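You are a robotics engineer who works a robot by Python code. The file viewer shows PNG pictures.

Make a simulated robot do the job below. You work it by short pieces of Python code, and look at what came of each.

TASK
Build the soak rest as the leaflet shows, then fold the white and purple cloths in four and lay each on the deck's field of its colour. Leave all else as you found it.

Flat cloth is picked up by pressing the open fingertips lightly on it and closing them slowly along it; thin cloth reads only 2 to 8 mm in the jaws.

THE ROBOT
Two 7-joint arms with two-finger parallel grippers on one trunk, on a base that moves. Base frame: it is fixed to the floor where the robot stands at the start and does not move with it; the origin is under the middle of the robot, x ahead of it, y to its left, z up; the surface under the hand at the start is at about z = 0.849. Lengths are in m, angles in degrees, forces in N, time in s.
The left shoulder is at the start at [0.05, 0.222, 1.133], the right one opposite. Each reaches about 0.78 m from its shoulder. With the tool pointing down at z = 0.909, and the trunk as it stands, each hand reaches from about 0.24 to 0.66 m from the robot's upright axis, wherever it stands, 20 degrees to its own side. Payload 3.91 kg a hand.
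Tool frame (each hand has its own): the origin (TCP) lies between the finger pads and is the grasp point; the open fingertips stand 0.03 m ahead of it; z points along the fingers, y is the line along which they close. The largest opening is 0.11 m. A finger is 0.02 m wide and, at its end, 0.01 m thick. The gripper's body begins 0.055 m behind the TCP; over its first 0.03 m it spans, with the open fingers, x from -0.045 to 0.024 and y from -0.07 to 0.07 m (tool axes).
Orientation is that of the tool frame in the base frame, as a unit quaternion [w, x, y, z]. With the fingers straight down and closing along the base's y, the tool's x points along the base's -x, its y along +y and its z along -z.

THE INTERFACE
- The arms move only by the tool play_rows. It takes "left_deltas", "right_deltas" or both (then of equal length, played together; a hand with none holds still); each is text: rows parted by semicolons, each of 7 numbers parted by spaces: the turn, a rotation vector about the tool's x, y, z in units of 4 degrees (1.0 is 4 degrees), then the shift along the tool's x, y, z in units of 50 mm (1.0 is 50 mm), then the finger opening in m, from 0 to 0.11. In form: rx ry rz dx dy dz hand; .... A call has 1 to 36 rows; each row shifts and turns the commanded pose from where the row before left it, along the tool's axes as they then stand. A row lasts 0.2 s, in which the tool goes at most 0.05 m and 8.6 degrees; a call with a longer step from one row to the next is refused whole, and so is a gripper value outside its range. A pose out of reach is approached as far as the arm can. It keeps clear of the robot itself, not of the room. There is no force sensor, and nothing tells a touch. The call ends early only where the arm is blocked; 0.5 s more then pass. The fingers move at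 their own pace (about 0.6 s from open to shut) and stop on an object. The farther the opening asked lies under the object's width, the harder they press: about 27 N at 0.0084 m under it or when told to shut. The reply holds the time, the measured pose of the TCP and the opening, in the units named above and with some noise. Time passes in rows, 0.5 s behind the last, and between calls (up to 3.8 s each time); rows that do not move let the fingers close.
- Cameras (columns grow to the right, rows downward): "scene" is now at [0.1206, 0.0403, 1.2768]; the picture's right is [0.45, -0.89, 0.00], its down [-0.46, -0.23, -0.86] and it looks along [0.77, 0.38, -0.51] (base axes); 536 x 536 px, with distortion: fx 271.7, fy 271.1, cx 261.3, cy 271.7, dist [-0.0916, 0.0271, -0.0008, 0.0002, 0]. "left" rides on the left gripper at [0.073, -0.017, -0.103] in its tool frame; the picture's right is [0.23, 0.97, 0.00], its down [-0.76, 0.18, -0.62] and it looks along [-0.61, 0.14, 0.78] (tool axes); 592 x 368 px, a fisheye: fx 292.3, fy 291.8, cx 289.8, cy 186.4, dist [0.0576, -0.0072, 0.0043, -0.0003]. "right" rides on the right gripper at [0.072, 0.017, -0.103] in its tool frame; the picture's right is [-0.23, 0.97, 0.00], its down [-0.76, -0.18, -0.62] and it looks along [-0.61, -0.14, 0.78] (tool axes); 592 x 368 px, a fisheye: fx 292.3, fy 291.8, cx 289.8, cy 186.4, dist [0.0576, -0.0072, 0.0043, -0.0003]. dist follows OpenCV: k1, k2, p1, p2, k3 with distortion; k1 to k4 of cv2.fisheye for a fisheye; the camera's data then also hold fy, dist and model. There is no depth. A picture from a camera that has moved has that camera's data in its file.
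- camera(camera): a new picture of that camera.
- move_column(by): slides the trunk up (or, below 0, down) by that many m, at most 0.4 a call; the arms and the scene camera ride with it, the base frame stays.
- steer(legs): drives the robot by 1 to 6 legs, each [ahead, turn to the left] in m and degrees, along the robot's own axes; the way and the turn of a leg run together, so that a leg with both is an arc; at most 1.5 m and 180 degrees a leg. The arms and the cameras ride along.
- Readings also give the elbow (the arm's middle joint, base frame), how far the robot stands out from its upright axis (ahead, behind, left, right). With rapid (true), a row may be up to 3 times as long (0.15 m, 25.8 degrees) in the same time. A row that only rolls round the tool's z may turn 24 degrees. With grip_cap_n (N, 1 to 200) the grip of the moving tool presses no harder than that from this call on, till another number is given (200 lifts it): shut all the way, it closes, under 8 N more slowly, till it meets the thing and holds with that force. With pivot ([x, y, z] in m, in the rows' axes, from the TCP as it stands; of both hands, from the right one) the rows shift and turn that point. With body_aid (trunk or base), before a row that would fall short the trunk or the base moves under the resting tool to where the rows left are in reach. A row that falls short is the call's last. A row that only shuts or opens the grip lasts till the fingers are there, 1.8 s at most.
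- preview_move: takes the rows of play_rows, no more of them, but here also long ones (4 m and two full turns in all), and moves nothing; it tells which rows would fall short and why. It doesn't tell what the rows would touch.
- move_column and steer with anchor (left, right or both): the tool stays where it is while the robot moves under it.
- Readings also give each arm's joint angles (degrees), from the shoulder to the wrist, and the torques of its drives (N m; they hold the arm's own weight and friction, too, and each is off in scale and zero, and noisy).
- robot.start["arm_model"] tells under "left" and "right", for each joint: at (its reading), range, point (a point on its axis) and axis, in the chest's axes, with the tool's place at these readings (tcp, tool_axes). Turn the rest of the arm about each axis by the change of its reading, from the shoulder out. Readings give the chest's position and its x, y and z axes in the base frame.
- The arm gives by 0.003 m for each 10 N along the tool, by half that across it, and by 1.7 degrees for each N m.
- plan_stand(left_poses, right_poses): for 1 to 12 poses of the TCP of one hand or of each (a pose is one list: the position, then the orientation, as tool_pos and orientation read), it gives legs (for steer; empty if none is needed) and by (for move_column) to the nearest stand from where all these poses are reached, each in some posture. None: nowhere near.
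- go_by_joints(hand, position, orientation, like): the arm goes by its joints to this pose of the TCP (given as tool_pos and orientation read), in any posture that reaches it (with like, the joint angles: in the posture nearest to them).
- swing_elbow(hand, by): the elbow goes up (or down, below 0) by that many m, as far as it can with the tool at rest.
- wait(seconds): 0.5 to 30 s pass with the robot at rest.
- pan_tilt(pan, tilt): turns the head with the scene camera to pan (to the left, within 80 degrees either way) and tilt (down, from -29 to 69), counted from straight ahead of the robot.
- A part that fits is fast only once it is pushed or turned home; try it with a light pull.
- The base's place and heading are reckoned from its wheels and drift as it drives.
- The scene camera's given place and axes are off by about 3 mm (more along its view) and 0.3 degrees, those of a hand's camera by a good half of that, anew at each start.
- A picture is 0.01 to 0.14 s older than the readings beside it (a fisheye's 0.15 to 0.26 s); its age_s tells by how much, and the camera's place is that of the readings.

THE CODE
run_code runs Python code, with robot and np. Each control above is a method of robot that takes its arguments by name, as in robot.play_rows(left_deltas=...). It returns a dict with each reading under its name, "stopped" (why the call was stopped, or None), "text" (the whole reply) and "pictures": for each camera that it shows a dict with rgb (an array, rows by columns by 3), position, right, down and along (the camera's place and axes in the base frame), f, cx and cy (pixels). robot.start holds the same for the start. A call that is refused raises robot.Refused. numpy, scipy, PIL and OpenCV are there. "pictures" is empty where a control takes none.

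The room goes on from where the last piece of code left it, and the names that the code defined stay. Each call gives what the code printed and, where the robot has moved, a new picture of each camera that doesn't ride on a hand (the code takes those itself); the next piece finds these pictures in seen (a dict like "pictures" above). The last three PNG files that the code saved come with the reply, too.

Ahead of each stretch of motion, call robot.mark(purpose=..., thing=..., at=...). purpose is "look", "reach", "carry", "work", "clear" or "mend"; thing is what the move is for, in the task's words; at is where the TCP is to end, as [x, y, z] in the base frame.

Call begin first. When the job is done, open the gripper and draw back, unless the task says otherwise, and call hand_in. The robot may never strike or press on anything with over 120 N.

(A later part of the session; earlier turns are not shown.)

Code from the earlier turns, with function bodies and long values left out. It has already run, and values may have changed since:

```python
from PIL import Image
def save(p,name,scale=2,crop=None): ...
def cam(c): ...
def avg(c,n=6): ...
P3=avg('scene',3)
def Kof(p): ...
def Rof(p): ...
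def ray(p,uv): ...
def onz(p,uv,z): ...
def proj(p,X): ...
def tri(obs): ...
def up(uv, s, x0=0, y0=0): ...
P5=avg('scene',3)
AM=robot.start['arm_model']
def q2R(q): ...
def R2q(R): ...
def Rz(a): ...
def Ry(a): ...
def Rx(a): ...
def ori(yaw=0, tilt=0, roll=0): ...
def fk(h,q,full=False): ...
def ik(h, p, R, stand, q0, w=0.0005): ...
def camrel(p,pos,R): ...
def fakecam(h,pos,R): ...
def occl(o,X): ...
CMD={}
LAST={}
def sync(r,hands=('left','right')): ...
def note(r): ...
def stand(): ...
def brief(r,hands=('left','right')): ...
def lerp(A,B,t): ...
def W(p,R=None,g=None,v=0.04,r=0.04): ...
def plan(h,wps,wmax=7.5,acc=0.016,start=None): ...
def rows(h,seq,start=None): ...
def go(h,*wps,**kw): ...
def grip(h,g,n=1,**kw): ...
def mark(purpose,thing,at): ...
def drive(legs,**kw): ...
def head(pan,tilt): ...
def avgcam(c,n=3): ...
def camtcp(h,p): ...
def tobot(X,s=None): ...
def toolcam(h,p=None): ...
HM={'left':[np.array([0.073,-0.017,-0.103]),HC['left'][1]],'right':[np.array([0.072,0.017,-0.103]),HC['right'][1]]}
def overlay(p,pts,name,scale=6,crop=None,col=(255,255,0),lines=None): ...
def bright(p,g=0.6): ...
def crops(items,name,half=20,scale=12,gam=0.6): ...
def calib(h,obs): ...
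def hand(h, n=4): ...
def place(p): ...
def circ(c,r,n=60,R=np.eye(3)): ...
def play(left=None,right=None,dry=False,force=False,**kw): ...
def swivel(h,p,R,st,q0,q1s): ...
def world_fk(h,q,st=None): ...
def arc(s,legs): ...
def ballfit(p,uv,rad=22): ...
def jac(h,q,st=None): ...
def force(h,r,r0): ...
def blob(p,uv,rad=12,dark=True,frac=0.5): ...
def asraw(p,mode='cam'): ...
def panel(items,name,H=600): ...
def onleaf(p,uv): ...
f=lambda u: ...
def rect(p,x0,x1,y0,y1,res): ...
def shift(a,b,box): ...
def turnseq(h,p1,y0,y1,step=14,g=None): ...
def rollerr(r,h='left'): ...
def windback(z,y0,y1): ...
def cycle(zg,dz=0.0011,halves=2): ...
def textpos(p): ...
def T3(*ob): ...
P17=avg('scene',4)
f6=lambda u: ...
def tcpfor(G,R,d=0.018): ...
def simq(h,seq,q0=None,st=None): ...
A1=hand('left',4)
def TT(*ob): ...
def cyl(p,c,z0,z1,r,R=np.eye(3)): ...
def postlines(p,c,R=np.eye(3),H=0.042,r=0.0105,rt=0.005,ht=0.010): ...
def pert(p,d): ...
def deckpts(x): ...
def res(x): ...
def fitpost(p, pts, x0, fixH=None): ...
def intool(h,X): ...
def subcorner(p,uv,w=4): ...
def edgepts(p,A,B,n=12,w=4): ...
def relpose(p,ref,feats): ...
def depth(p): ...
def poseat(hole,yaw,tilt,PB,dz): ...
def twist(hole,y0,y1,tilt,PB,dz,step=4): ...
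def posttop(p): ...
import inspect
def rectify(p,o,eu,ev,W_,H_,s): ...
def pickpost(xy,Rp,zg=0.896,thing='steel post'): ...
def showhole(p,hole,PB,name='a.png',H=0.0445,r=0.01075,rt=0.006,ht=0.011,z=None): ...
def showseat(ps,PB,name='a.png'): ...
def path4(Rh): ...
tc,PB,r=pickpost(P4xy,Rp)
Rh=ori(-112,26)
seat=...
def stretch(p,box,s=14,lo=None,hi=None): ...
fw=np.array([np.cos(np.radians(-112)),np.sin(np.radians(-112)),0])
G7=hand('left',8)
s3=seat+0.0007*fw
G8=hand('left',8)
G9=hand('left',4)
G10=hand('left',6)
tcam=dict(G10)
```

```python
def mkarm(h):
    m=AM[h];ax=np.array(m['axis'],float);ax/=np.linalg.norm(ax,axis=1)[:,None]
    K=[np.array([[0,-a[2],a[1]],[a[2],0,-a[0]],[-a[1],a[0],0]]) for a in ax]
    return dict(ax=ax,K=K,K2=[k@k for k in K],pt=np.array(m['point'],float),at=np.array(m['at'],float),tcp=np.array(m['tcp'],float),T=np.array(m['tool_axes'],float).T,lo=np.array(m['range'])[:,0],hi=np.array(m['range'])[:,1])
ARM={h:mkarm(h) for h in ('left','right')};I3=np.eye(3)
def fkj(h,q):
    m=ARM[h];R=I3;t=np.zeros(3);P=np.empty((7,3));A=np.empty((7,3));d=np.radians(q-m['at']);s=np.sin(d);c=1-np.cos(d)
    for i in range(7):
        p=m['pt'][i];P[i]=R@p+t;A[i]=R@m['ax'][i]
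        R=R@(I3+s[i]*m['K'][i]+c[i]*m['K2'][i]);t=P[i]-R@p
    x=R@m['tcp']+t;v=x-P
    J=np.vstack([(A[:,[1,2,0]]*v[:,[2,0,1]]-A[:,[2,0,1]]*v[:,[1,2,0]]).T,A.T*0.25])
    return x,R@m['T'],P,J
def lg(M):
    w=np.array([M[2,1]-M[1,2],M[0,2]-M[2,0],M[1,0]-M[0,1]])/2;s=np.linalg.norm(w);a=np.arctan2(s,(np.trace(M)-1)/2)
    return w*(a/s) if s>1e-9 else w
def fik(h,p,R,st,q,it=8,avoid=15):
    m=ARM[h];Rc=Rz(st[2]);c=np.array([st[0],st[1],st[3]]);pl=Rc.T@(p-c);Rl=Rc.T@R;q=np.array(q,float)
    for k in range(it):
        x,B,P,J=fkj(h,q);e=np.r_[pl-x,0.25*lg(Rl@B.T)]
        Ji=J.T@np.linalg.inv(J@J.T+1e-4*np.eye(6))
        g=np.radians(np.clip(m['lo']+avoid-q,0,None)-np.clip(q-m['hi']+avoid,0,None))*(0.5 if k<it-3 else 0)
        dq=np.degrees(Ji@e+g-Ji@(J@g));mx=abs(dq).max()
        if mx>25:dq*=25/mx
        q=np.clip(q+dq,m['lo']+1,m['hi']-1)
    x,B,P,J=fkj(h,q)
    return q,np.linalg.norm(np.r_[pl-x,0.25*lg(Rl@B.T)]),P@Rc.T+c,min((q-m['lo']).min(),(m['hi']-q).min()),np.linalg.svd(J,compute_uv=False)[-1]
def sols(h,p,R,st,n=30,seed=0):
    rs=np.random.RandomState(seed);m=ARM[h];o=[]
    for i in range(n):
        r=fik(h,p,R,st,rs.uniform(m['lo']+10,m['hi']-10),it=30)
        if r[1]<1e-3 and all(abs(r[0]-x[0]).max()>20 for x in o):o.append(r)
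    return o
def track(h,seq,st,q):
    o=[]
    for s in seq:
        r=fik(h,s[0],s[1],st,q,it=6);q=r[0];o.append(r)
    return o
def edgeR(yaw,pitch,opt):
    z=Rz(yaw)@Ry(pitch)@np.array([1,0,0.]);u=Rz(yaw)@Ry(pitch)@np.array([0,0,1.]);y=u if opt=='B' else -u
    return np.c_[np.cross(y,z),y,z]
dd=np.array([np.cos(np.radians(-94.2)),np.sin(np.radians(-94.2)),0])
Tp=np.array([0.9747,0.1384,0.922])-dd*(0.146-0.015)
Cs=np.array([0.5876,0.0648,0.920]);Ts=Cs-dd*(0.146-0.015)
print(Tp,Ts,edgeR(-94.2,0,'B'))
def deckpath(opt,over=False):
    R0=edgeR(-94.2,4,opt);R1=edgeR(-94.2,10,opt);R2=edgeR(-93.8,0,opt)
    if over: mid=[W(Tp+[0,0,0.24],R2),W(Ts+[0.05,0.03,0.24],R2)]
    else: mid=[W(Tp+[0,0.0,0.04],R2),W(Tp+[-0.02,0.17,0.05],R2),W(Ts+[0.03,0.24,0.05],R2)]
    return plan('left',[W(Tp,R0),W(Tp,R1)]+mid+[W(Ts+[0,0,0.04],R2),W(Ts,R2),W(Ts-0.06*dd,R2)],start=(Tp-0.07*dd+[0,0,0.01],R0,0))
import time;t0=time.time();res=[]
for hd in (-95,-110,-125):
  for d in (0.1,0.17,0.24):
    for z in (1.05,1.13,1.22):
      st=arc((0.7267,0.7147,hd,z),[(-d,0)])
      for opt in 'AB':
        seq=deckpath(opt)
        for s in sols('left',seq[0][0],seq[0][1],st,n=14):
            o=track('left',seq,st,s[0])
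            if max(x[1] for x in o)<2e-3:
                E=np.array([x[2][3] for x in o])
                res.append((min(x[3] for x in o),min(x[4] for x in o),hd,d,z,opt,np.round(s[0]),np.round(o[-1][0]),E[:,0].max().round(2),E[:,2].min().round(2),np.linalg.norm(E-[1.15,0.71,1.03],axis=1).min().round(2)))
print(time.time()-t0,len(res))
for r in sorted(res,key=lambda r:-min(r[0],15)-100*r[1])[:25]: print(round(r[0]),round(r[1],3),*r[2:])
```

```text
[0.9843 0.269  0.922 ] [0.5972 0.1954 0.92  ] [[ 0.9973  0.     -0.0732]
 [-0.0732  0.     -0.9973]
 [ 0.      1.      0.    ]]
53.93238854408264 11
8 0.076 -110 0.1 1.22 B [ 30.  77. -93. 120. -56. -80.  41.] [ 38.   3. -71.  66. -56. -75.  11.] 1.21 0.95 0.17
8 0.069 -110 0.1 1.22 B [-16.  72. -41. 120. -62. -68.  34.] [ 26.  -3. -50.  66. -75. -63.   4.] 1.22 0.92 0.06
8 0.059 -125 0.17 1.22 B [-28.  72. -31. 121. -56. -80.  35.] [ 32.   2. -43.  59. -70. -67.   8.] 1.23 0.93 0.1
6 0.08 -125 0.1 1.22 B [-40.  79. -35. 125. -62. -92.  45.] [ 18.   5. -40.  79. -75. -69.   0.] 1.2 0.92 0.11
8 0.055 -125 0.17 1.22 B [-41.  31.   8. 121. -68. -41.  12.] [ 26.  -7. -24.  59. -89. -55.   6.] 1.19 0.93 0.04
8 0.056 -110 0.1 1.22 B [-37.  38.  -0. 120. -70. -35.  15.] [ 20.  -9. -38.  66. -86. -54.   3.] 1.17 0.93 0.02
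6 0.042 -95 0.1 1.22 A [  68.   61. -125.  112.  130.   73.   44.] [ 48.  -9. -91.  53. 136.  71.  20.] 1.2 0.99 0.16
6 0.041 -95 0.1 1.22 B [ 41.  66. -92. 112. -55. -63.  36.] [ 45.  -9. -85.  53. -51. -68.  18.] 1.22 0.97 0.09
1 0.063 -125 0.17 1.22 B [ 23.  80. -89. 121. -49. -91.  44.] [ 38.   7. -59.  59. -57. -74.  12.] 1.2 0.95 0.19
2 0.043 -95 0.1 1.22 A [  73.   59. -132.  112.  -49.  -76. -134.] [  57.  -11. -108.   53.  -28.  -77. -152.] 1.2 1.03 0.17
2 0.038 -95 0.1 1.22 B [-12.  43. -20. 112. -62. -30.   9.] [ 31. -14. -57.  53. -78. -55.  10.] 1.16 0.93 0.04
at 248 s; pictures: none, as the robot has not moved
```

```python
def selfmotion(h,p,R,st,n=10):
    # all feasible postures, sampled along the self-motion
    m=ARM[h];out=[];Rc=Rz(st[2]);c=np.array([st[0],st[1],st[3]])
    for s in sols(h,p,R,st,n=n):
        if any(abs(s[0]-x[0]).max()<8 for x in out):continue
        for sg in (1,-1):
            q=s[0].copy();nv=None
            for k in range(60):
                J=fkj(h,q)[3];v=np.linalg.svd(J)[2][-1]
                if nv is None: v=v*sg*np.sign(v[np.argmax(abs(v))])
                elif v@nv<0:v=-v
                nv=v;q2=q+8*v
                if (q2<m['lo']+1).any() or (q2>m['hi']-1).any():break
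                r=fik(h,p,R,st,q2,it=2,avoid=0)
                if r[1]>2e-3:break
                q=r[0];out.append(r)
    return out
def best(o,fl):
    o=[x for x in o if (x[0][1]>90)==fl and x[2][3][0]<1.09 and x[2][3][2]>0.93]
    if not o: return '-'
    b=max(o,key=lambda x:min(x[3],25)+100*x[4]);return '%d n%d %s E%s'%(b[3],len(o),np.round(b[0]).astype(int).tolist(),np.round(b[2][3],2).tolist())
t0=time.time()
for (hd,d) in [(-151,0),(-125,0),(-125,0.12),(-100,0),(-100,0.15)]:
  for z in (1.1,1.23):
    st=arc((0.7267,0.7147,hd,z),[(-d,0)])
    for nm,T in (('pick',Tp),('seat',Ts)):
      for opt in 'AB':
        o=selfmotion('left',T,edgeR(-94.2,5 if nm=='pick' else 0,opt),st,n=8)
        print(hd,d,z,nm,opt,'| F',best(o,True),'| N',best(o,False))
print(time.time()-t0)
```

```text
-151 0 1.1 pick A | F - | N -
-151 0 1.1 pick B | F - | N -
-151 0 1.1 seat A | F - | N -
-151 0 1.1 seat B | F - | N 1 n1 [9, 58, -44, 131, -45, -114, 0] E[0.87, 0.26, 0.93]
-151 0 1.23 pick A | F - | N 4 n3 [15, -12, 142, 112, 84, -85, 4] E[0.71, 0.51, 0.94]
-151 0 1.23 pick B | F - | N 4 n3 [15, -11, 143, 112, -96, 85, 4] E[0.71, 0.51, 0.94]
-151 0 1.23 seat A | F - | N 25 n27 [-11, 33, -27, 108, 113, 89, 8] E[0.89, 0.38, 0.98]
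-151 0 1.23 seat B | F - | N 28 n21 [-13, 31, -24, 108, -69, -87, 7] E[0.9, 0.39, 0.97]
-125 0 1.1 pick A | F - | N -
-125 0 1.1 pick B | F - | N -
-125 0 1.1 seat A | F - | N 8 n5 [50, 33, -80, 112, 144, 107, 1] E[0.89, 0.3, 0.93]
-125 0 1.1 seat B | F - | N 8 n5 [50, 33, -81, 112, -35, -107, 1] E[0.89, 0.3, 0.94]
-125 0 1.23 pick A | F - | N 7 n5 [47, -11, 139, 120, 58, -106, -14] E[0.73, 0.4, 1.02]
-125 0 1.23 pick B | F - | N 16 n35 [-49, -6, 37, 120, -5, 10, -62] E[0.99, 0.73, 1.02]
-125 0 1.23 seat A | F - | N 27 n41 [24, 24, -64, 90, 122, 88, 8] E[0.89, 0.39, 0.98]
-125 0 1.23 seat B | F - | N 26 n32 [25, 24, -65, 90, -57, -88, 9] E[0.89, 0.38, 0.98]
-125 0.12 1.1 pick A | F 6 n5 [-53, 138, -28, 137, -19, -105, -96] E[1.01, 0.38, 1.22] | N 6 n10 [95, -3, 138, 137, 18, -105, -38] E[0.78, 0.4, 1.11]
-125 0.12 1.1 pick B | F - | N 6 n10 [95, -3, 138, 137, 18, -105, 142] E[0.77, 0.4, 1.11]
-125 0.12 1.1 seat A | F - | N 20 n15 [88, 19, -124, 84, 6, -95, -146] E[0.85, 0.36, 1.08]
-125 0.12 1.1 seat B | F - | N 25 n16 [60, 25, -82, 84, -26, -90, 7] E[0.9, 0.38, 0.96]
-125 0.12 1.23 pick A | F - | N 17 n17 [-26, -5, 35, 115, -144, 6, -116] E[1.0, 0.75, 0.95]
-125 0.12 1.23 pick B | F - | N 21 n36 [-28, -2, 32, 115, -2, -5, -75] E[1.02, 0.74, 0.96]
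-125 0.12 1.23 seat A | F - | N 27 n42 [67, 12, -120, 60, -7, -88, -140] E[0.83, 0.4, 1.11]
-125 0.12 1.23 seat B | F - | N 26 n32 [68, 11, -121, 60, -6, -88, 41] E[0.83, 0.4, 1.11]
-100 0 1.1 pick A | F - | N -
-100 0 1.1 pick B | F - | N -
-100 0 1.1 seat A | F - | N 17 n16 [56, 5, -88, 90, 147, 90, 1] E[0.9, 0.38, 0.94]
-100 0 1.1 seat B | F - | N 25 n19 [55, 5, -86, 90, -34, -89, 0] E[0.9, 0.38, 0.93]
-100 0 1.23 pick A | F - | N 24 n26 [-31, 13, 10, 116, 139, 4, -33] E[1.03, 0.74, 0.97]
-100 0 1.23 pick B | F - | N 27 n33 [-30, 11, 11, 116, 2, -3, -77] E[1.02, 0.74, 0.97]
-100 0 1.23 seat A | F - | N 22 n34 [44, 0, -91, 67, 134, 81, 17] E[0.88, 0.43, 1.02]
-100 0 1.23 seat B | F - | N 22 n25 [44, 0, -91, 67, -46, -80, 17] E[0.88, 0.43, 1.02]
-100 0.15 1.1 pick A | F - | N -
-100 0.15 1.1 pick B | F - | N -
-100 0.15 1.1 seat A | F - | N 14 n20 [63, -8, -79, 46, 146, 60, 10] E[0.86, 0.53, 0.97]
-100 0.15 1.1 seat B | F - | N 15 n18 [68, -8, -91, 46, -25, -62, 15] E[0.86, 0.52, 0.99]
-100 0.15 1.23 pick A | F - | N 35 n48 [0, 12, 5, 93, 2, -9, 100] E[1.02, 0.75, 0.94]
-100 0.15 1.23 pick B | F - | N 35 n46 [0, 13, 5, 93, -1, -9, -77] E[1.03, 0.75, 0.94]
-100 0.15 1.23 seat A | F - | N -
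-100 0.15 1.23 seat B | F - | N -
6.662768125534058
at 248 s; pictures: none, as the robot has not moved
```

```python
def segd(a,b,p):
    t=np.clip((p-a)@(b-a)/((b-a)@(b-a)),0,1);return np.linalg.norm(a+t*(b-a)-p)
HAND=[np.array([1.13,y,1.03]) for y in (0.6,0.66,0.72)]
def clear(o,st):
    hd=min(min(segd(x[2][1],x[2][3],H),segd(x[2][3],x[2][5],H)) for x in o for H in HAND)
    ex=max(x[2][3][0] for x in o)
    tb=1
    for x in o:
        for t in np.linspace(0,1,7):
            p=x[2][3]*t+x[2][5]*(1-t);tb=min(tb,np.hypot(max(p[1]-0.48,0),max(p[2]-0.849,0)))
    body=min(np.linalg.norm(tobot(x[2][3],st)[:2]) for x in o)
    return np.round([hd,ex,tb,body],2)
def deckpath(opt):
    R0=edgeR(-94.2,4,opt);R1=edgeR(-94.2,10,opt);R2=edgeR(-93.8,0,opt)
    mid=[W(Tp+[0,0.02,0.25],R2,r=0.06),W(Ts+[0.06,0.05,0.25],R2,r=0.08)]
    return plan('left',[W(Tp,R0),W(Tp,R1)]+mid+[W(Ts+[0,0,0.04],R2),W(Ts,R2),W(Ts-0.06*dd,R2)],start=(Tp-0.07*dd+[0,0,0.01],R0,0))
seq=deckpath('B');t0=time.time();res=[]
for x in (0.63,0.68,0.74):
 for y in (0.80,0.86,0.92):
  for hd in (-95,-110,-125):
   for z in (1.15,1.22):
    st=(x,y,hd,z)
    for seed in ([0,15,5,95,0,-10,-77],[0,20,-20,95,-70,-30,20],[20,40,-50,100,-60,-50,20]):
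        s=fik('left',seq[0][0],seq[0][1],st,seed,it=25)
        if s[1]>1e-3: continue
        o=track('left',seq,st,s[0])
        if max(x_[1] for x_ in o)<2e-3:
            res.append((min(x_[3] for x_ in o),min(x_[4] for x_ in o),st,np.round(s[0]).astype(int),np.round(o[-1][0]).astype(int),clear(o,st)))
print(time.time()-t0,len(res))
for r in sorted(res,key=lambda r:-min(r[0],20)-100*r[1]-150*min(r[5][0],0.2))[:30]: print(round(r[0]),round(r[1],3),*r[2:])
```

```text
16.179103136062622 60
15 0.067 (0.63, 0.92, -125, 1.22) [-40  26  42  95  15   8 -62] [ 11  24 -22  84 -67 -49   4] [0.1  1.05 0.07 0.36]
21 0.064 (0.63, 0.86, -95, 1.15) [-12  38   9 108  17 -13 -67] [ 29   2 -45  79 -60 -46 -12] [0.06 1.09 0.07 0.3 ]
25 0.063 (0.68, 0.92, -110, 1.15) [-18  31  24 109  13 -16 -67] [ 33   8 -38  74 -60 -50  -7] [0.06 1.09 0.07 0.34]
26 0.046 (0.63, 0.92, -110, 1.22) [-21  34  22  93  14   2 -66] [ 22   3 -21  68 -83 -34   4] [0.07 1.06 0.07 0.29]
27 0.064 (0.63, 0.92, -110, 1.15) [-24  39  28 104  18  -9 -64] [ 31  19 -42  82 -52 -52  -6] [0.05 1.08 0.07 0.37]
17 0.047 (0.74, 0.92, -110, 1.15) [-12  21  19 113   5 -22 -72] [ 37  -4 -35  60 -70 -48  -4] [0.08 1.08 0.07 0.31]
20 0.042 (0.68, 0.92, -110, 1.22) [-17  26  20  98   9  -4 -69] [ 27  -2 -24  59 -87 -38   8] [0.06 1.07 0.07 0.29]
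17 0.065 (0.68, 0.92, -125, 1.22) [-34  20  40 102  11   1 -65] [ 17  16 -23  77 -71 -49   3] [0.06 1.07 0.07 0.33]
26 0.047 (0.68, 0.92, -110, 1.22) [ -4  75 -39  98 -62 -49  51] [ 37  10 -52  59 -64 -53  13] [0.05 1.15 0.07 0.35]
24 0.041 (0.63, 0.86, -95, 1.22) [  7  67 -43  97 -72 -35  49] [ 40   7 -72  66 -57 -58  15] [0.05 1.14 0.07 0.34]
13 0.06 (0.68, 0.86, -95, 1.15) [ -9  29   6 112  11 -19 -70] [ 32  -6 -47  70 -65 -48  -9] [0.08 1.08 0.07 0.28]
21 0.052 (0.63, 0.92, -95, 1.15) [  6  54 -16  96 -34 -15  -2] [ 51   7 -71  62 -46 -53   9] [0.04 1.12 0.07 0.36]
14 0.063 (0.63, 0.86, -110, 1.22) [-32  29  28 103  13   3 -66] [ 14   9 -31  82 -74 -45   0] [0.07 1.07 0.07 0.3 ]
8 0.073 (0.74, 0.8, -95, 1.15) [-18  16   6 126   2 -23 -75] [ 34  -9 -63  70 -62 -63  -5] [0.1  1.08 0.07 0.27]
22 0.04 (0.63, 0.92, -95, 1.15) [ 19  66 -40  96 -51 -25  30] [ 57   8 -81  62 -39 -57  14] [0.04 1.12 0.07 0.37]
23 0.024 (0.63, 0.86, -95, 1.22) [-11  38   1  97 -70  -4  18] [ 37   6 -66  66 -61 -55  13] [0.05 1.13 0.07 0.33]
15 0.057 (0.74, 0.92, -125, 1.22) [-27  13  36 107   4  -5 -69] [ 23   6 -21  66 -79 -48   4] [0.06 1.08 0.07 0.31]
10 0.075 (0.74, 0.86, -110, 1.15) [-23  16  23 124   5 -21 -72] [ 31   1 -45  75 -63 -59  -8] [0.08 1.1  0.07 0.3 ]
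14 0.04 (0.63, 0.92, -95, 1.15) [  3  40   0  96  18 -12 -68] [ 35  -5 -36  62 -68 -36  -7] [0.07 1.07 0.07 0.3 ]
14 0.069 (0.74, 0.92, -125, 1.15) [-30  17  40 119   8 -18 -67] [ 33  22 -44  80 -51 -66  -3] [0.05 1.1  0.07 0.33]
10 0.082 (0.68, 0.8, -95, 1.15) [-22  27  12 123  10 -17 -70] [ 28   0 -57  84 -61 -59 -11] [0.07 1.1  0.06 0.29]
11 0.052 (0.74, 0.86, -110, 1.22) [-23  12  20 112   1  -8 -73] [ 25  -8 -31  61 -88 -48   6] [0.08 1.08 0.07 0.25]
13 0.062 (0.68, 0.86, -110, 1.22) [-28  21  24 108   8  -3 -69] [ 18   1 -31  74 -80 -46   1] [0.06 1.08 0.07 0.27]
20 0.067 (0.68, 0.86, -95, 1.15) [ -7  53 -11 112 -36 -25  -4] [ 44   2 -69  70 -49 -61   2] [0.01 1.17 0.07 0.34]
25 0.047 (0.63, 0.86, -95, 1.15) [  7  77 -39 108 -56 -35  39] [ 45  12 -72  79 -45 -62   3] [0.02 1.14 0.07 0.37]
5 0.073 (0.63, 0.86, -125, 1.22) [-48  18  44 104  14  11 -61] [  2  22 -21  95 -70 -53   1] [0.1  1.04 0.07 0.33]
25 0.044 (0.63, 0.86, -95, 1.15) [-13  55  -3 108 -39 -17   3] [ 40  10 -65  79 -49 -59  -1] [0.02 1.14 0.07 0.36]
10 0.061 (0.68, 0.8, -95, 1.22) [-22  23   9 111   7  -5 -73] [ 18  -8 -46  70 -83 -47   2] [0.07 1.08 0.07 0.23]
13 0.046 (0.63, 0.86, -95, 1.22) [-11  34   5  97  13  -1 -69] [ 21  -7 -33  66 -88 -34   4] [0.06 1.07 0.07 0.25]
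23 0.053 (0.74, 0.92, -110, 1.15) [  1  78 -37 113 -43 -52  30] [ 47   6 -61  60 -50 -61   5] [0.01 1.2  0.07 0.36]
at 248 s; pictures: none, as the robot has not moved
```

```python
def deckpath(opt,back=0.03):
    R0=edgeR(-94.2,4,opt);R1=edgeR(-94.2,10,opt);R2=edgeR(-93.8,0,opt)
    mid=[W(Tp+[0,back,0.245],R2,r=0.05),W(Ts+[0.06,0.03,0.245],R2,r=0.08)]
    return plan('right',[W(Tp,R0),W(Tp,R1)]+mid+[W(Ts+[0,0,0.04],R2),W(Ts,R2),W(Ts-0.06*dd,R2)],start=(Tp-0.07*dd+[0,0,0.01],R0,0))
t0=time.time();res=[]
for opt in 'AB':
 seq=deckpath(opt)
 for hd in (-50,-62,-75,-88):
  for d in (0,0.08,0.16):
   for z in (1.14,1.22):
    st=arc((0.7267,0.7147,hd,z),[(-d,0)])
    for seed in ([25,20,65,85,57,-85,-10],[60,20,100,80,20,-85,-30],[0,30,30,95,70,-80,0]):
        seed=np.array(seed,float)
        if opt=='A': seed[6]+=180 if seed[6]<0 else -170
        for sd in (seed,seed*[1,1,1,1,1,-1,1]+[0,0,0,0,-180,0,-180 if seed[6]>0 else 180]):
            s=fik('right',seq[0][0],seq[0][1],st,np.clip(sd,ARM['right']['lo']+5,ARM['right']['hi']-5),it=20)
            if s[1]>1e-3: continue
            o=track('right',seq,st,s[0])
            if max(x_[1] for x_ in o)<2e-3:
                res.append((min(x_[3] for x_ in o),min(x_[4] for x_ in o),opt,hd,d,z,np.round(s[0]).astype(int),np.round(o[-1][0]).astype(int),clear(o,st)))
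print(time.time()-t0,len(res),AM['right']['range'],AM['right']['at'])
for r in sorted(res,key=lambda r:-min(r[0],20)-100*r[1])[:30]: print(round(r[0]),round(r[1],3),*r[2:])
```

```text
4.288825511932373 0 [[-66.0, 170.0], [-23.0, 147.0], [-147.0, 147.0], [2.0, 144.0], [-164.0, 164.0], [-115.0, 115.0], [-172.0, 172.0]] [75.84, 73.45, -61.43, 113.52, -87.66, 105.3, -140.57]
at 248 s; pictures: none, as the robot has not moved
```

```python
t0=time.time();res=[]
for opt in 'AB':
 seq=deckpath(opt)
 for hd in (-50,-62,-75,-88):
  for d in (0,0.1):
   for z in (1.14,1.22):
    st=arc((0.7267,0.7147,hd,z),[(-d,0)])
    ss=[s for s in selfmotion('right',seq[0][0],seq[0][1],st,n=8) if s[0][1]<90 and s[3]>5 and s[2][3][2]>0.92]
    for s in ss[::5]:
            o=track('right',seq,st,s[0])
            if max(x_[1] for x_ in o)<2e-3:
                res.append((min(x_[3] for x_ in o),min(x_[4] for x_ in o),opt,hd,d,z,np.round(s[0]).astype(int),np.round(s[2][3],2),np.round(o[-1][0]).astype(int),np.round(o[-1][2][3],2),clear(o,st)[2:]))
print(time.time()-t0,len(res))
for r in sorted(res,key=lambda r:-min(r[0],20)-100*r[1])[:36]: print(round(r[0]),round(r[1],3),*r[2:])
```

```text
7.605896234512329 6
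5 0.082 A -50 0.1 1.14 [  51   -8  -71   61  -41 -106    2] [0.72 0.47 0.96] [-23  28  -6 129 -63 -66 -11] [0.36 0.59 0.89] [0.05 0.32]
5 0.082 B -50 0.1 1.14 [ 50  -8 -69  61 137 105   1] [0.72 0.47 0.96] [-23  27  -6 129 117  66 -11] [0.37 0.59 0.89] [0.05 0.32]
5 0.08 B -50 0.1 1.14 [ 40 -14 -51  61 116  96  -6] [0.71 0.52 0.93] [-23  24  -4 129 117  63 -13] [0.37 0.6  0.88] [0.04 0.28]
5 0.08 A -50 0.1 1.14 [ 39 -15 -49  61 -67 -94  -7] [0.71 0.52 0.93] [-23  24  -4 129 -63 -62 -13] [0.37 0.6  0.88] [0.04 0.28]
6 0.047 A -50 0.1 1.22 [ 38 -17 -51  43 -66 -91   9] [0.72 0.54 1.01] [-18  40 -24 114 -66 -77  11] [0.35 0.53 0.99] [0.07 0.26]
4 0.048 A -50 0.1 1.22 [ 48 -13 -76  43 -38 -99  16] [0.73 0.5  1.03] [-13  46 -32 114 -62 -84  14] [0.35 0.5  1.01] [0.07 0.3 ]
at 248 s; pictures: none, as the robot has not moved
```

```python
def deckpath(opt,gam=0,back=0.03,h='right'):
    R0=edgeR(-94.2+gam,3,opt);R1=edgeR(-94.2+gam,9,opt);R2=edgeR(-93.8+gam,0,opt);z=R2[:,2]
    mid=[W(Tp+[0,back,0.245],R2,r=0.05),W(Ts+[0.06,0.03,0.245],R2,r=0.08)]
    return plan(h,[W(Tp,R0),W(Tp,R1)]+mid+[W(Ts+[0,0,0.04],R2),W(Ts,R2),W(Ts-0.06*z,R2)],start=(Tp-0.07*z+[0,0,0.005],R0,0))
t0=time.time();res=[]
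for gam in (0,12):
 seq=deckpath('A',gam)[::2]
 for hd in (-25,-35,-45,-55):
  for d in (0.0,0.08,0.16):
   for z in (1.14,1.22):
    st=arc((0.7267,0.7147,hd,z),[(-d,0)])
    ss=[s for s in selfmotion('right',seq[0][0],seq[0][1],st,n=8) if s[0][1]<90 and s[3]>5 and s[2][3][2]>0.9]
    for s in ss[::5]:
            o=track('right',seq,st,s[0])
            if max(x_[1] for x_ in o)<2e-3:
                res.append((min(x_[3] for x_ in o),min(x_[4] for x_ in o),gam,hd,d,z,np.round(s[0]).astype(int),np.round(s[2][3],2),np.round(o[-1][0]).astype(int),np.round(o[-1][2][3],2),clear(o,st)[2:]))
print(time.time()-t0,len(res))
for r in sorted(res,key=lambda r:-min(r[0],20)-100*r[1])[:36]: print(round(r[0]),round(r[1],3),*r[2:])
```

```text
15.76128101348877 40
15 0.06 12 -55 0.16 1.14 [ 64  -5 -91  56 -19 -91  13] [0.67 0.49 1.01] [ 47  70 -90 119 -38 -85  26] [0.31 0.45 1.06] [0.07 0.36]
13 0.06 12 -55 0.16 1.14 [  77   -8 -115   56    6  -92   27] [0.69 0.48 1.06] [  82   65 -131  119  -30  -93   38] [0.34 0.41 1.11] [0.07 0.36]
13 0.058 12 -55 0.16 1.14 [ 51  -8 -67  56 -45 -83   2] [0.66 0.52 0.96] [  0  58 -33 119 -47 -69   9] [0.29 0.52 0.97] [0.07 0.32]
14 0.043 12 -45 0.16 1.22 [ 39  -8 -50  47 -64 -78   9] [0.67 0.54 1.  ] [-25  33  -6 111 -70 -54  11] [0.32 0.58 0.98] [0.07 0.29]
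13 0.044 12 -45 0.16 1.22 [ 49  -3 -76  47 -39 -88  16] [0.68 0.5  1.03] [ 13  67 -67 111 -48 -90  33] [0.33 0.42 1.09] [0.07 0.33]
9 0.075 12 -45 0.16 1.14 [ 45  -1 -57  65 -52 -88  -3] [0.66 0.5  0.94] [-26  46  -5 126 -54 -65   2] [0.29 0.54 0.94] [0.07 0.33]
8 0.083 12 -45 0.16 1.14 [ 58   4 -81  65 -28 -97   8] [0.67 0.46 0.99] [ 26  78 -75 126 -40 -94  29] [0.32 0.4  1.07] [0.07 0.38]
9 0.066 12 -45 0.16 1.14 [ 34 -12 -33  65 -75 -74 -11] [0.67 0.56 0.91] [-20   1  19 126 -46 -27 -40] [0.42 0.69 0.85] [0.03 0.23]
8 0.083 12 -45 0.16 1.14 [  85   -3 -128   65   23  -99   37] [0.72 0.45 1.1 ] [  80   74 -134  126  -32 -102   39] [0.36 0.37 1.11] [0.07 0.39]
7 0.084 12 -45 0.16 1.14 [  72    3 -105   65   -3 -101   22] [0.69 0.44 1.04] [  71   76 -124  126  -34 -100   37] [0.35 0.38 1.1 ] [0.07 0.4 ]
7 0.059 12 -55 0.16 1.14 [  88  -16 -139   56   32  -88   40] [0.72 0.5  1.11] [  84   64 -134  119  -29  -93   40] [0.35 0.41 1.11] [0.07 0.36]
8 0.056 12 -55 0.16 1.14 [ 39 -16 -43  56 -69 -72  -6] [0.67 0.58 0.93] [-13  21   1 119 -49 -38 -24] [0.37 0.65 0.86] [0.05 0.28]
5 0.082 12 -55 0.08 1.22 [ 44  -3 -83  64 -41 -95  12] [0.68 0.46 1.01] [  8  66 -67 116 -57 -87  32] [0.33 0.44 1.09] [0.07 0.32]
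5 0.081 0 -55 0.08 1.14 [ 38 -17 -54  61 -66 -95  -6] [0.71 0.52 0.92] [-21  30 -11 129 -62 -66 -10] [0.37 0.59 0.89] [0.05 0.26]
5 0.078 12 -55 0.08 1.22 [ 30  -8 -60  64 -65 -83   3] [0.66 0.52 0.97] [-29  37 -12 116 -74 -52  16] [0.33 0.59 1.  ] [0.07 0.26]
10 0.03 0 -35 0.16 1.22 [ 46 -11 -48  32 -58 -93  16] [0.73 0.53 1.03] [-25  36 -13 114 -66 -83  11] [0.34 0.5  0.99] [0.07 0.31]
4 0.08 12 -55 0.08 1.22 [  71  -11 -128   64   11 -103   40] [0.74 0.43 1.11] [  63   62 -133  116  -41 -105   48] [0.39 0.36 1.14] [0.07 0.35]
5 0.072 0 -35 0.16 1.14 [ 46  -5 -46  54 -59 -99  -2] [0.71 0.5  0.94] [-28  22   3 129 -65 -71 -11] [0.35 0.57 0.89] [0.05 0.32]
5 0.067 12 -35 0.16 1.22 [ 31  -4 -38  58 -71 -81   4] [0.66 0.53 0.98] [-35  12  11 117 -80 -43  10] [0.35 0.63 0.97] [0.07 0.29]
7 0.045 12 -45 0.16 1.22 [  70   -7 -126   47   14  -93   38] [0.72 0.48 1.11] [  66   62 -133  111  -31 -105   51] [0.4  0.36 1.15] [0.07 0.36]
5 0.069 0 -35 0.16 1.14 [ 38 -16 -21  54 -85 -86  -6] [0.72 0.56 0.93] [-24  -1  15 129 -70 -48 -22] [0.43 0.66 0.86] [0.01 0.23]
7 0.045 12 -45 0.16 1.22 [  60   -3 -101   47  -13  -93   27] [0.7  0.48 1.07] [  52   67 -115  111  -37 -101   45] [0.38 0.38 1.13] [0.07 0.35]
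7 0.043 0 -45 0.16 1.14 [ 48 -17 -42  41 -66 -89   2] [0.72 0.55 0.96] [-15  33  -9 123 -58 -73 -10] [0.35 0.56 0.89] [0.06 0.3 ]
2 0.083 0 -55 0.08 1.14 [  51  -11  -76   61  -40 -107    3] [0.72 0.47 0.96] [-16  44 -21 129 -58 -78  -3] [0.34 0.53 0.92] [0.07 0.31]
6 0.049 0 -55 0.08 1.22 [ 43 -17 -71  42 -50 -96  14] [0.73 0.51 1.02] [ -7  48 -40 114 -61 -85  15] [0.35 0.5  1.01] [0.07 0.27]
2 0.074 0 -45 0.08 1.22 [  37   -8  -61   55  -57 -101    9] [0.72 0.49 0.99] [-30  37 -15 118 -71 -78  13] [0.35 0.53 1.  ] [0.07 0.29]
1 0.084 12 -55 0.08 1.22 [  58   -4 -106   64  -16 -102   25] [0.7  0.43 1.06] [  49   66 -115  116  -46 -100   42] [0.37 0.38 1.12] [0.07 0.35]
2 0.071 0 -45 0.08 1.22 [ 27 -16 -37  55 -83 -89   4] [0.72 0.55 0.98] [-33  21  -3 118 -79 -61   8] [0.38 0.6  0.98] [0.07 0.24]
2 0.076 12 -55 0.08 1.14 [  81   -5 -120   78   12 -109   34] [0.73 0.4  1.08] [  76   74 -134  131  -41 -100   37] [0.35 0.38 1.1 ] [0.07 0.38]
6 0.029 0 -35 0.16 1.22 [ 42 -17 -21  32 -86 -85  13] [0.73 0.56 1.02] [-27   8   7 114 -81 -56   2] [0.39 0.62 0.95] [0.07 0.27]
2 0.071 12 -55 0.08 1.14 [  94  -16 -139   78   37 -102   50] [0.77 0.43 1.14] [  76   74 -135  131  -41 -100   37] [0.35 0.38 1.1 ] [0.07 0.36]
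5 0.036 12 -35 0.16 1.22 [ 42   5 -63  58 -47 -93  11] [0.67 0.47 1.  ] [-22  64 -35 117 -55 -94  31] [0.33 0.4  1.08] [0.07 0.34]
4 0.044 0 -45 0.16 1.14 [ 57 -11 -67  41 -39 -97   8] [0.72 0.51 0.99] [ -1  57 -35 123 -46 -95   7] [0.33 0.45 0.97] [0.07 0.33]
2 0.067 0 -25 0.16 1.22 [  43    2  -54   49  -48 -105   13] [0.73 0.47 1.01] [-38  24  -1 119 -73 -81  11] [0.34 0.51 0.99] [0.07 0.34]
2 0.065 0 -25 0.16 1.22 [ 35  -6 -29  49 -74 -94   7] [0.72 0.52 0.99] [-38  15   5 119 -78 -72   9] [0.35 0.56 0.98] [0.07 0.3 ]
2 0.064 12 -55 0.08 1.14 [  50    0  -80   78  -38 -102    1] [0.67 0.43 0.95] [-10  72 -39 131 -52 -83  21] [0.3  0.45 1.03] [0.07 0.35]
at 248 s; pictures: none, as the robot has not moved
```

```python
def deckpath(opt,over,h='left'):
    R0=edgeR(-94.2,3,opt);R1=edgeR(-94.2,9,opt);R2=edgeR(-93.8,0,opt);z=R2[:,2]
    if over: mid=[W(Tp+[0,0.02,0.245],R2,r=0.05),W(Ts+[0.06,0.03,0.245],R2,r=0.08)]
    else: mid=[W(Tp+[0,0.01,0.04],R2,r=0.02),W(Tp+[0.0,0.15,0.05],edgeR(-98,0,opt),r=0.03),W(Ts+[0.16,0.22,0.05],edgeR(-105,0,opt),r=0.05),W(Ts+[0.03,0.17,0.05],edgeR(-100,0,opt),r=0.05)]
    return plan(h,[W(Tp,R0),W(Tp,R1)]+mid+[W(Ts+[0,0,0.04],R2),W(Ts,R2),W(Ts-0.06*z,R2)],start=(Tp-0.07*z+[0,0,0.005],R0,0))
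t0=time.time();res=[]
for over in (0,1):
 seq=deckpath('B',over)[::2]
 for x,y in ((0.5,0.85),(0.55,0.87),(0.6,0.85),(0.55,0.93),(0.6,0.92)):
  for hd in (-75,-90,-105):
   for z in (1.15,1.22):
    st=(x,y,hd,z)
    ss=[s for s in selfmotion('left',seq[0][0],seq[0][1],st,n=6) if s[0][1]<90 and s[3]>5 and s[2][3][2]>0.88]
    ok=[]
    for s in ss[::5]:
        o=track('left',seq,st,s[0])
        if max(x_[1] for x_ in o)<2e-3:
            c_=clear(o,st)
            if c_[0]>0.11 and c_[1]<1.08: ok.append((min(x_[3] for x_ in o),min(x_[4] for x_ in o),np.round(s[0]).astype(int),np.round(s[2][3],2),np.round(o[-1][0]).astype(int),c_))
    if ok: res.append((len(ok),len(ss[::5]),over,st,max(ok,key=lambda r:min(r[0],25)+100*r[1])))
print(time.time()-t0,len(res))
for r in sorted(res,key=lambda r:-min(r[4][0],25)-100*r[4][1]-r[0])[:26]: print(*r[:4],round(r[4][0]),round(r[4][1],3),*r[4][2:])
```

```text
66.83529543876648 41
8 15 0 (0.55, 0.93, -105, 1.22) 28 0.031 [ -4  29  31  75 -65  23   1] [0.9  0.79 0.96] [ 24  14 -30  70 -73 -33   8] [0.14 0.96 0.07 0.34]
7 14 0 (0.5, 0.85, -90, 1.22) 26 0.025 [  1  31  19  75 -63  28   0] [0.88 0.78 0.97] [ 20  13 -40  79 -71 -32   5] [0.14 0.92 0.07 0.32]
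7 17 1 (0.5, 0.85, -90, 1.15) 31 0.021 [ -6  61  -4  87  33  10 -62] [0.98 0.8  1.  ] [ 21  11 -34  90 -51 -32 -22] [0.13 1.02 0.06 0.32]
6 17 1 (0.5, 0.85, -75, 1.15) 24 0.039 [ 33  50 -42  75  10   9 -42] [0.97 0.8  0.99] [ 50   9 -77  73 -46 -44   9] [0.14 1.01 0.07 0.36]
6 17 0 (0.5, 0.85, -75, 1.15) 24 0.044 [ 26  43 -24  75 -50  12   7] [0.95 0.8  0.96] [ 41   7 -64  76 -50 -38  -2] [0.14 0.98 0.07 0.34]
4 14 1 (0.5, 0.85, -90, 1.22) 29 0.039 [ -2  48  -3  75  -1  17 -41] [0.94 0.79 1.02] [ 19   8 -34  77 -75 -27   3] [0.14 1.01 0.07 0.3 ]
7 16 0 (0.5, 0.85, -105, 1.22) 18 0.074 [  43   87 -107   81  100   61  -88] [0.98 0.65 1.19] [  51   44  -96   93  136   73 -148] [0.13 1.   0.07 0.47]
3 15 1 (0.55, 0.87, -90, 1.22) 25 0.046 [  1  41  -3  80 -15  10 -35] [0.97 0.8  1.  ] [ 30   7 -50  67 -72 -37  11] [0.12 1.05 0.07 0.32]
3 15 1 (0.55, 0.93, -105, 1.22) 35 0.043 [-11  44  14  75  -4  13 -42] [0.96 0.79 1.01] [ 25  13 -29  68 -75 -32   9] [0.13 1.03 0.07 0.34]
4 19 0 (0.55, 0.93, -90, 1.15) 25 0.033 [ 16  47 -14  78 -57   4  16] [0.99 0.8  0.96] [ 42   7 -52  64 -55 -37   1] [0.13 1.03 0.07 0.36]
2 16 1 (0.55, 0.87, -105, 1.22) 25 0.046 [-28  43  21  87  18  14 -60] [0.97 0.79 1.02] [ 12  11 -23  83 -75 -32  -1] [0.13 1.03 0.07 0.3 ]
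1 17 0 (0.6, 0.92, -105, 1.22) 25 0.044 [-11  32  21  85 -53   9  -4] [0.97 0.8  0.97] [ 24   5 -26  67 -81 -33   6] [0.14 0.98 0.07 0.3 ]
2 17 1 (0.55, 0.93, -105, 1.15) 26 0.03 [-22  58  15  87  63   8 -93] [1.01 0.8  1.  ] [ 22   4 -12  81 -55 -25 -28] [0.13 1.01 0.06 0.3 ]
8 17 0 (0.5, 0.85, -90, 1.15) 15 0.055 [ -7  54   4  87 -21   9 -15] [0.96 0.8  0.97] [ 19  10 -32  92 -50 -31 -25] [0.14 0.97 0.06 0.31]
2 13 1 (0.55, 0.87, -105, 1.15) 24 0.016 [ -24   34   37   99   98  -16 -148] [0.94 0.8  0.92] [ 15  15 -24  96 -54 -39 -21] [0.14 0.99 0.06 0.32]
5 17 0 (0.55, 0.93, -105, 1.15) 17 0.055 [-18  50  20  88 -25   4 -13] [0.99 0.8  0.97] [ 24  15 -25  83 -54 -35 -17] [0.14 1.   0.07 0.34]
4 16 0 (0.55, 0.87, -105, 1.22) 19 0.038 [-21  32  30  87 -43  17 -11] [0.93 0.79 0.98] [  8   3 -13  85 -80 -24  -5] [0.14 0.94 0.07 0.26]
5 13 0 (0.5, 0.85, -75, 1.22) 18 0.031 [ 22  26  -6  62 -60  27  -6] [0.88 0.78 0.98] [ 35   1 -59  61 -75 -31  17] [0.14 0.93 0.07 0.31]
5 18 0 (0.55, 0.87, -90, 1.15) 15 0.049 [ -1  52  -4  92 -41   1   3] [1.   0.8  0.96] [ 30   9 -46  82 -54 -40 -12] [0.13 1.02 0.07 0.33]
2 14 1 (0.6, 0.85, -105, 1.15) 18 0.052 [-32  36  31 109  53  -5 -99] [1.01 0.8  0.94] [ 16  10 -30  94 -59 -44 -19] [0.13 1.01 0.06 0.3 ]
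1 12 1 (0.5, 0.85, -105, 1.15) 17 0.061 [  -9   22   56   93   89  -43 -155] [0.83 0.74 0.88] [  4   6  -6 104 -43 -25 -43] [0.17 0.92 0.06 0.27]
1 15 0 (0.55, 0.87, -90, 1.22) 19 0.036 [  1  36   4  80 -45  13 -10] [0.95 0.8  0.98] [ 21  -2 -31  69 -84 -26   4] [0.14 0.96 0.07 0.27]
3 14 0 (0.55, 0.93, -90, 1.22) 17 0.026 [ 16  28   6  65 -63  21  -3] [0.91 0.79 0.97] [ 39   0 -48  48 -81 -32  23] [0.14 0.97 0.07 0.32]
2 13 1 (0.5, 0.85, -75, 1.22) 17 0.039 [ 25  35 -22  62 -29  20 -22] [0.92 0.78 1.  ] [  57    4 -100   59  -48  -50   35] [0.15 1.   0.07 0.35]
2 16 0 (0.6, 0.85, -90, 1.22) 18 0.017 [ -5  26   9  91 -79  12  15] [0.96 0.8  0.95] [ 24  -2 -44  67 -79 -37   5] [0.14 1.02 0.07 0.27]
1 18 1 (0.6, 0.92, -105, 1.15) 17 0.034 [-16  40  22  97  51  -7 -98] [1.   0.8  0.93] [ 22  -6  -9  78 -66 -24 -28] [0.13 1.   0.06 0.26]
at 248 s; pictures: none, as the robot has not moved
```

```python
s0=stand();stN=(s0[0],s0[1],s0[2],s0[3]+0.09)
def frombot(v,st): return np.array([st[0],st[1],0])+Rz(st[2])@np.array(v,float)
p0=CMD['left'][0]+[0,0,0.09];q0=np.array(LAST['left_joint angles'])
for opt in 'AB':
    Rt=edgeR(stN[2]+0,10,opt);pt=frombot([0.52,0.38,1.10],stN)
    seq=plan('left',[W(pt,Rt,0.11,v=0.04)],start=(p0,CMD['left'][1],0.04))
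    o=track('left',seq,stN,q0)
    print(opt,len(seq),round(max(x[1] for x in o),4),np.round(o[-1][0]),np.round(tobot(o[-1][2][3],stN),2),'marg',round(min(x[3] for x in o)))
    qa=o[-1][0]
    stD=(0.5,0.85,-92,1.213);R0=edgeR(-94.2,6,opt);pp=Tp-0.09*R0[:,2]+[0,0,0.05]
    print(' rel',tobot(pp,stD))
    ss=[s for s in selfmotion('left',pp,R0,stD,n=14) if s[0][1]<90 and s[3]>15 and 0.93<s[2][3][2]<1.12 and s[2][3][0]<1.0]
    for s in sorted(ss,key=lambda s:abs(s[0]-qa).max())[:40:5]:
        X=np.array([frombot(fkj('left',qa+(s[0]-qa)*t)[0]+[0,0,stD[3]],stD) for t in np.linspace(0,1,11)])
        print('  ',np.round(s[0]),np.round(s[2][3],2),'dev',round(max(segd(X[0],X[-1],x) for x in X),3),'zmin',X[:,2].min().round(3))
```

```text
A 14 0.1057 [-65.  95.  52. 119. -13. -35. 171.] [0.09 0.52 1.22] marg 1
 rel [0.4743 0.5077 0.9814]
   [ -7.  29.  33.  93.  89. -34.  32.] [0.88 0.8  0.96] dev 0.128 zmin 0.981
   [  2.  19.  42.  93.  78. -47.  30.] [0.83 0.77 0.94] dev 0.179 zmin 0.981
   [ 11.  10.  52.  93.  69. -60.  25.] [0.78 0.72 0.93] dev 0.233 zmin 0.977
   [ 22.   3.  64.  93.  59. -72.  18.] [0.75 0.67 0.94] dev 0.292 zmin 0.973
   [-20.  51.  18.  93. 132. -11.  10.] [0.96 0.83 1.03] dev 0.033 zmin 0.981
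   [ 50.  -3.  92.  93.  34. -94.  -2.] [0.72 0.56 1.02] dev 0.436 zmin 0.958
   [ -26.   63.   10.   93. -141.  -10.  -66.] [0.99 0.82 1.08] dev 0.077 zmin 0.981
   [  -9.   32.   31.   93.  -88.   31. -148.] [0.89 0.81 0.97] dev 0.14 zmin 0.981
B 20 0.0 [-33. 130.  -7. 119. -33. -50.  67.] [0.17 0.45 1.36] marg 8
 rel [0.4743 0.5077 0.9814]
   [-22.  54.  16.  93. -30.   9.  -5.] [0.96 0.83 1.05] dev 0.034 zmin 0.981
   [-19.  49.  19.  93. -54.  12.  15.] [0.95 0.83 1.03] dev 0.043 zmin 0.981
   [-16.  43.  23.  93. -72.  19.  27.] [0.93 0.83 1.  ] dev 0.052 zmin 0.981
   [-12.  36.  27.  93. -83.  26.  31.] [0.91 0.82 0.98] dev 0.063 zmin 0.981
   [-24.  58.  13.  93.   5.   8. -37.] [0.98 0.83 1.06] dev 0.024 zmin 0.981
   [ -25.   62.   11.   93. -144.   -9.  116.] [0.99 0.82 1.08] dev 0.019 zmin 0.981
   [-25.  60.  12.  93.  23.   8. -52.] [0.98 0.83 1.07] dev 0.019 zmin 0.981
   [  23.    3.   64.   93. -121.   72.   18.] [0.75 0.67 0.94] dev 0.217 zmin 0.981
at 248 s; pictures: none, as the robot has not moved
```

```python
Rt=edgeR(stN[2]+0,10,'B');pt=frombot([0.52,0.38,1.10],stN)
seq=plan('left',[W(pt,Rt,0.11,v=0.04)],start=(p0,CMD['left'][1],0.04))
for x in track('left',seq,stN,q0): print(np.round(x[0]),np.round(x[2][3],2),np.round(x[2][5],2),round(x[4],3))
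ls=[]
for z in (0.0,1.0,1.21):
    a=np.radians(np.linspace(60,150,30));ls.append(proj(P5,np.c_[0.5+0.59*np.cos(a),0.85+0.59*np.sin(a),0*a+z]))
overlay(P5,[],'a.png',scale=2,lines=ls)
Image.fromarray(P3['rgb']).resize((1072,1072),Image.BICUBIC).save('b.png')
```

```text
[-58. 127.  19.  65. 109. -40.  40.] [0.76 0.21 1.29] [0.57 0.03 1.17] 0.058
[-55. 128.  15.  70. 105. -37.  43.] [0.76 0.21 1.31] [0.57 0.05 1.17] 0.057
[-50. 130.   9.  76.  96. -32.  49.] [0.76 0.22 1.32] [0.56 0.07 1.17] 0.053
[-47. 133.   4.  82.  85. -28.  58.] [0.75 0.23 1.34] [0.56 0.09 1.17] 0.046
[-45. 135.   1.  87.  71. -27.  68.] [0.75 0.23 1.35] [0.57 0.11 1.16] 0.045
[-43. 134.   1.  92.  57. -30.  75.] [0.76 0.23 1.35] [0.57 0.13 1.16] 0.054
[-42. 133.   2.  96.  45. -33.  79.] [0.77 0.23 1.35] [0.57 0.14 1.16] 0.066
[-41. 131.   3. 100.  35. -37.  80.] [0.77 0.23 1.35] [0.57 0.16 1.15] 0.077
[-40. 130.   3. 104.  27. -40.  80.] [0.78 0.23 1.35] [0.58 0.17 1.15] 0.086
[-39. 129.   2. 107.  19. -43.  80.] [0.78 0.23 1.35] [0.58 0.18 1.14] 0.093
[-39. 129.   2. 109.  12. -45.  79.] [0.79 0.23 1.35] [0.59 0.19 1.14] 0.098
[-38. 128.   1. 112.   6. -47.  78.] [0.79 0.23 1.35] [0.59 0.2  1.14] 0.103
[-38. 128.   0. 113.  -1. -48.  76.] [0.79 0.23 1.35] [0.6  0.21 1.13] 0.103
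[-37. 128.  -1. 115.  -7. -49.  74.] [0.79 0.23 1.35] [0.6  0.21 1.13] 0.1
[-36. 128.  -2. 116. -13. -50.  72.] [0.79 0.23 1.35] [0.61 0.22 1.13] 0.097
[-35. 129.  -4. 117. -19. -50.  71.] [0.8  0.23 1.35] [0.61 0.22 1.13] 0.094
[-35. 129.  -5. 118. -25. -50.  69.] [0.8  0.23 1.36] [0.62 0.22 1.13] 0.091
[-34. 129.  -6. 118. -29. -50.  68.] [0.8  0.23 1.36] [0.62 0.22 1.13] 0.089
[-34. 130.  -6. 118. -31. -50.  67.] [0.8  0.24 1.36] [0.62 0.22 1.13] 0.088
[-33. 130.  -7. 119. -33. -50.  67.] [0.8  0.24 1.36] [0.62 0.22 1.13] 0.087
at 248 s; pictures: a.png, b.png
```

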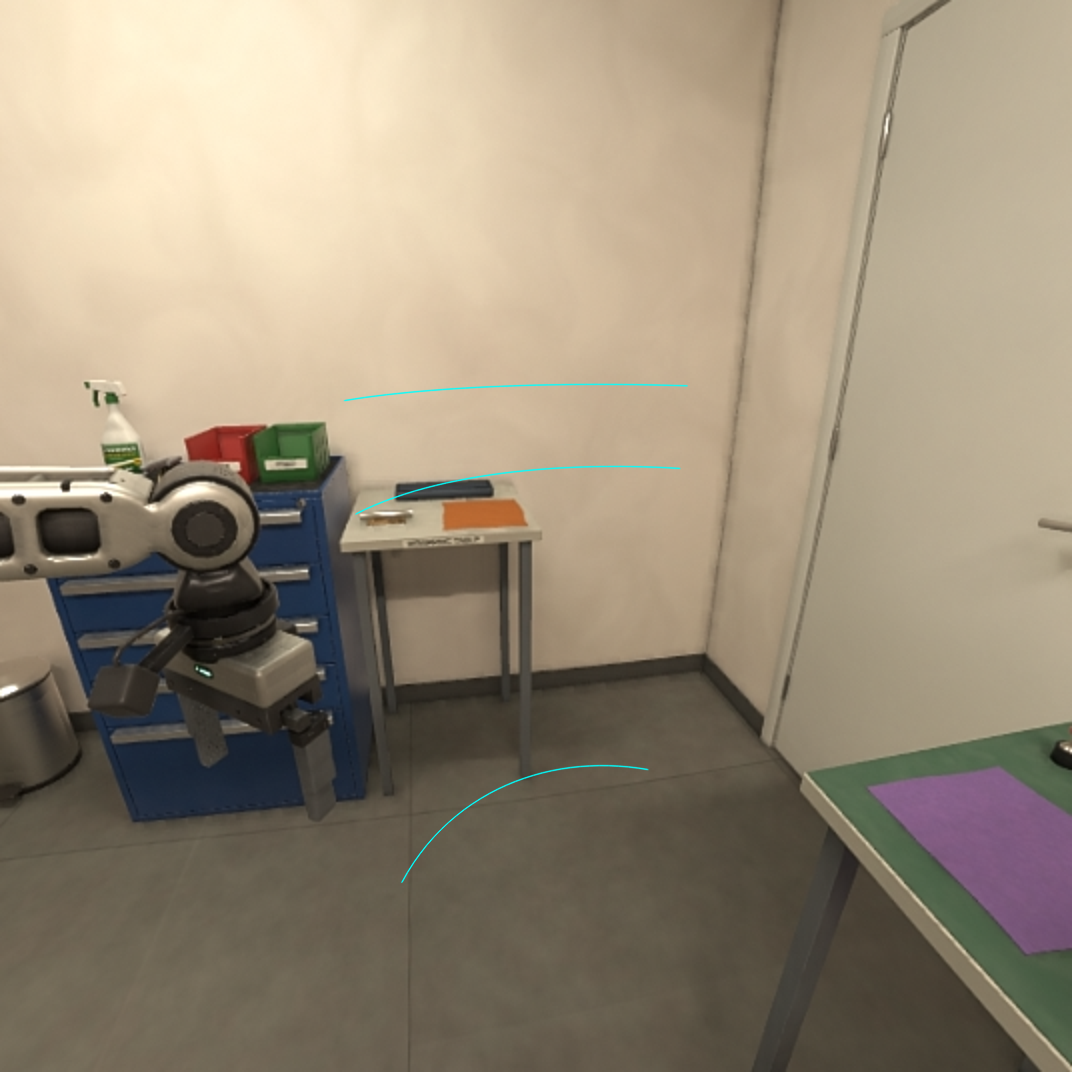

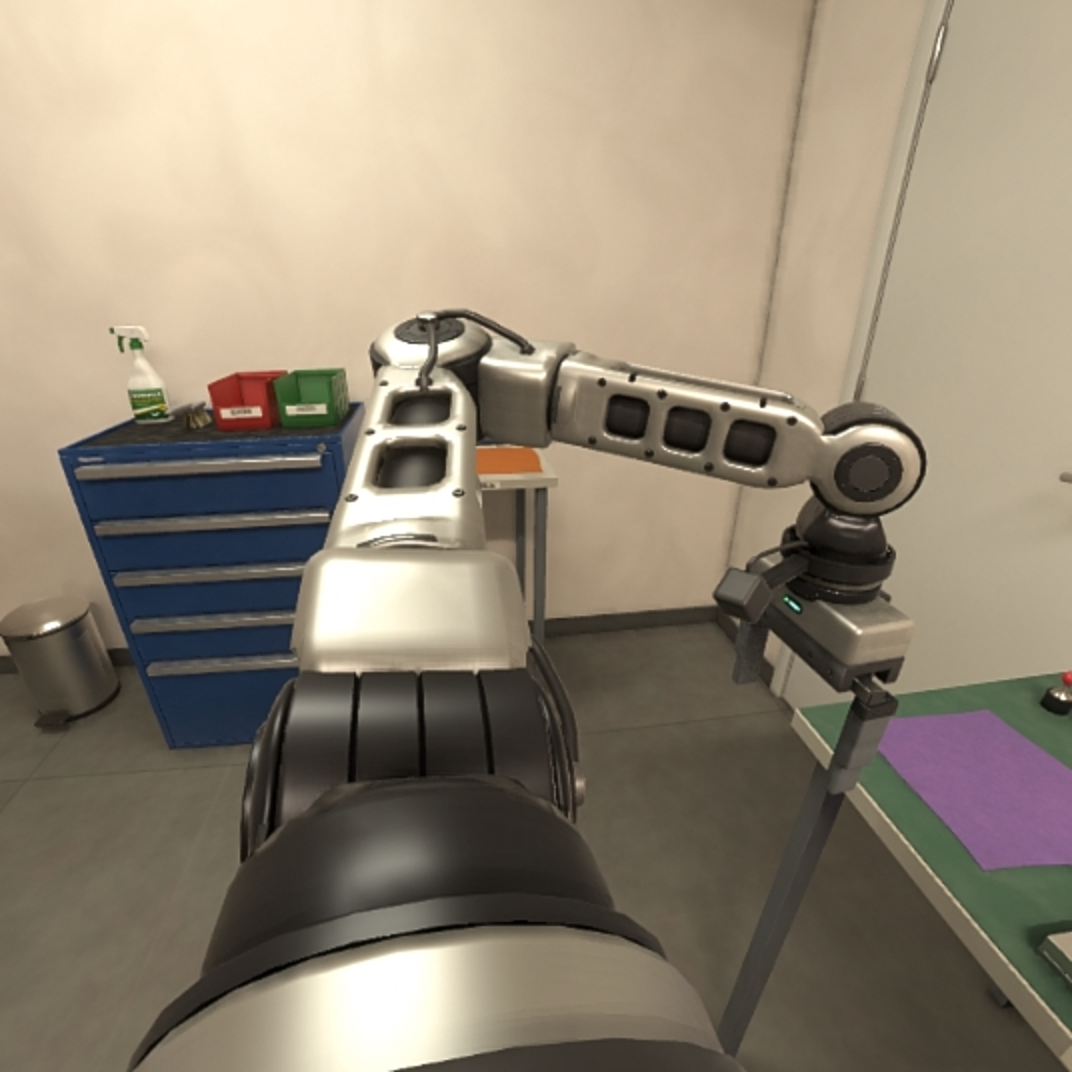

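```python
mark('clear','steel post',p0)
r=note(robot.move_column(by=0.09))
for h in ('left','right'): CMD[h]=(CMD[h][0]+[0,0,0.09],CMD[h][1])
brief(r)
mark('reach','deck',pt)
r=go('left',W(pt,Rt,0.11,v=0.04))
SP=avg('scene',8)
c=proj(SP,[0.58,0.07,0.89]).astype(int)
panel([(SP,(c[0]-70,c[1]-70,c[0]+70,c[1]+60),0.8)],'a.png',H=900)
```

```text
t 250.1 stopped None stand [   0.7272    0.7159 -151.0411    1.2131]
  left [ 0.5378 -0.0481  1.0029] err mm [0.8 4.  1.2] rot [ 0.1  0.3 -0.3] grip 0.0404 q [-58.9, 125.7, 21.2, 63.6, 111.0, -41.4, 38.6] tq [8.66, 4.58, 5.04, -3.26, -0.33, 0.21, -0.04] elbow [0.7623, 0.2096, 1.2887]
  right [0.2285 0.832  1.0892] err mm [-0.2  1.1 -0.1] rot [-0.1 -0.  -0. ] grip 0.1099 q [85.7, 74.3, -72.1, 113.2, -85.5, 103.1, -140.7] tq [7.09, 0.28, 4.36, -0.53, 0.11, 0.1, 0.09] elbow [0.352, 1.0822, 1.2147]
t 254.3 stopped None stand [   0.7251    0.7154 -151.0411    1.2141]
  left [0.4579 0.1348 1.1003] err mm [2.1 4.4 0.3] rot [ 0.2  0.1 -0. ] grip 0.1072 q [-32.7, 127.4, -6.3, 119.4, -32.6, -49.1, 64.3] tq [6.26, 6.42, 6.02, -1.39, -0.41, -0.68, -0.08] elbow [0.8078, 0.2329, 1.355]
at 254 s; pictures: scene, a.png
```

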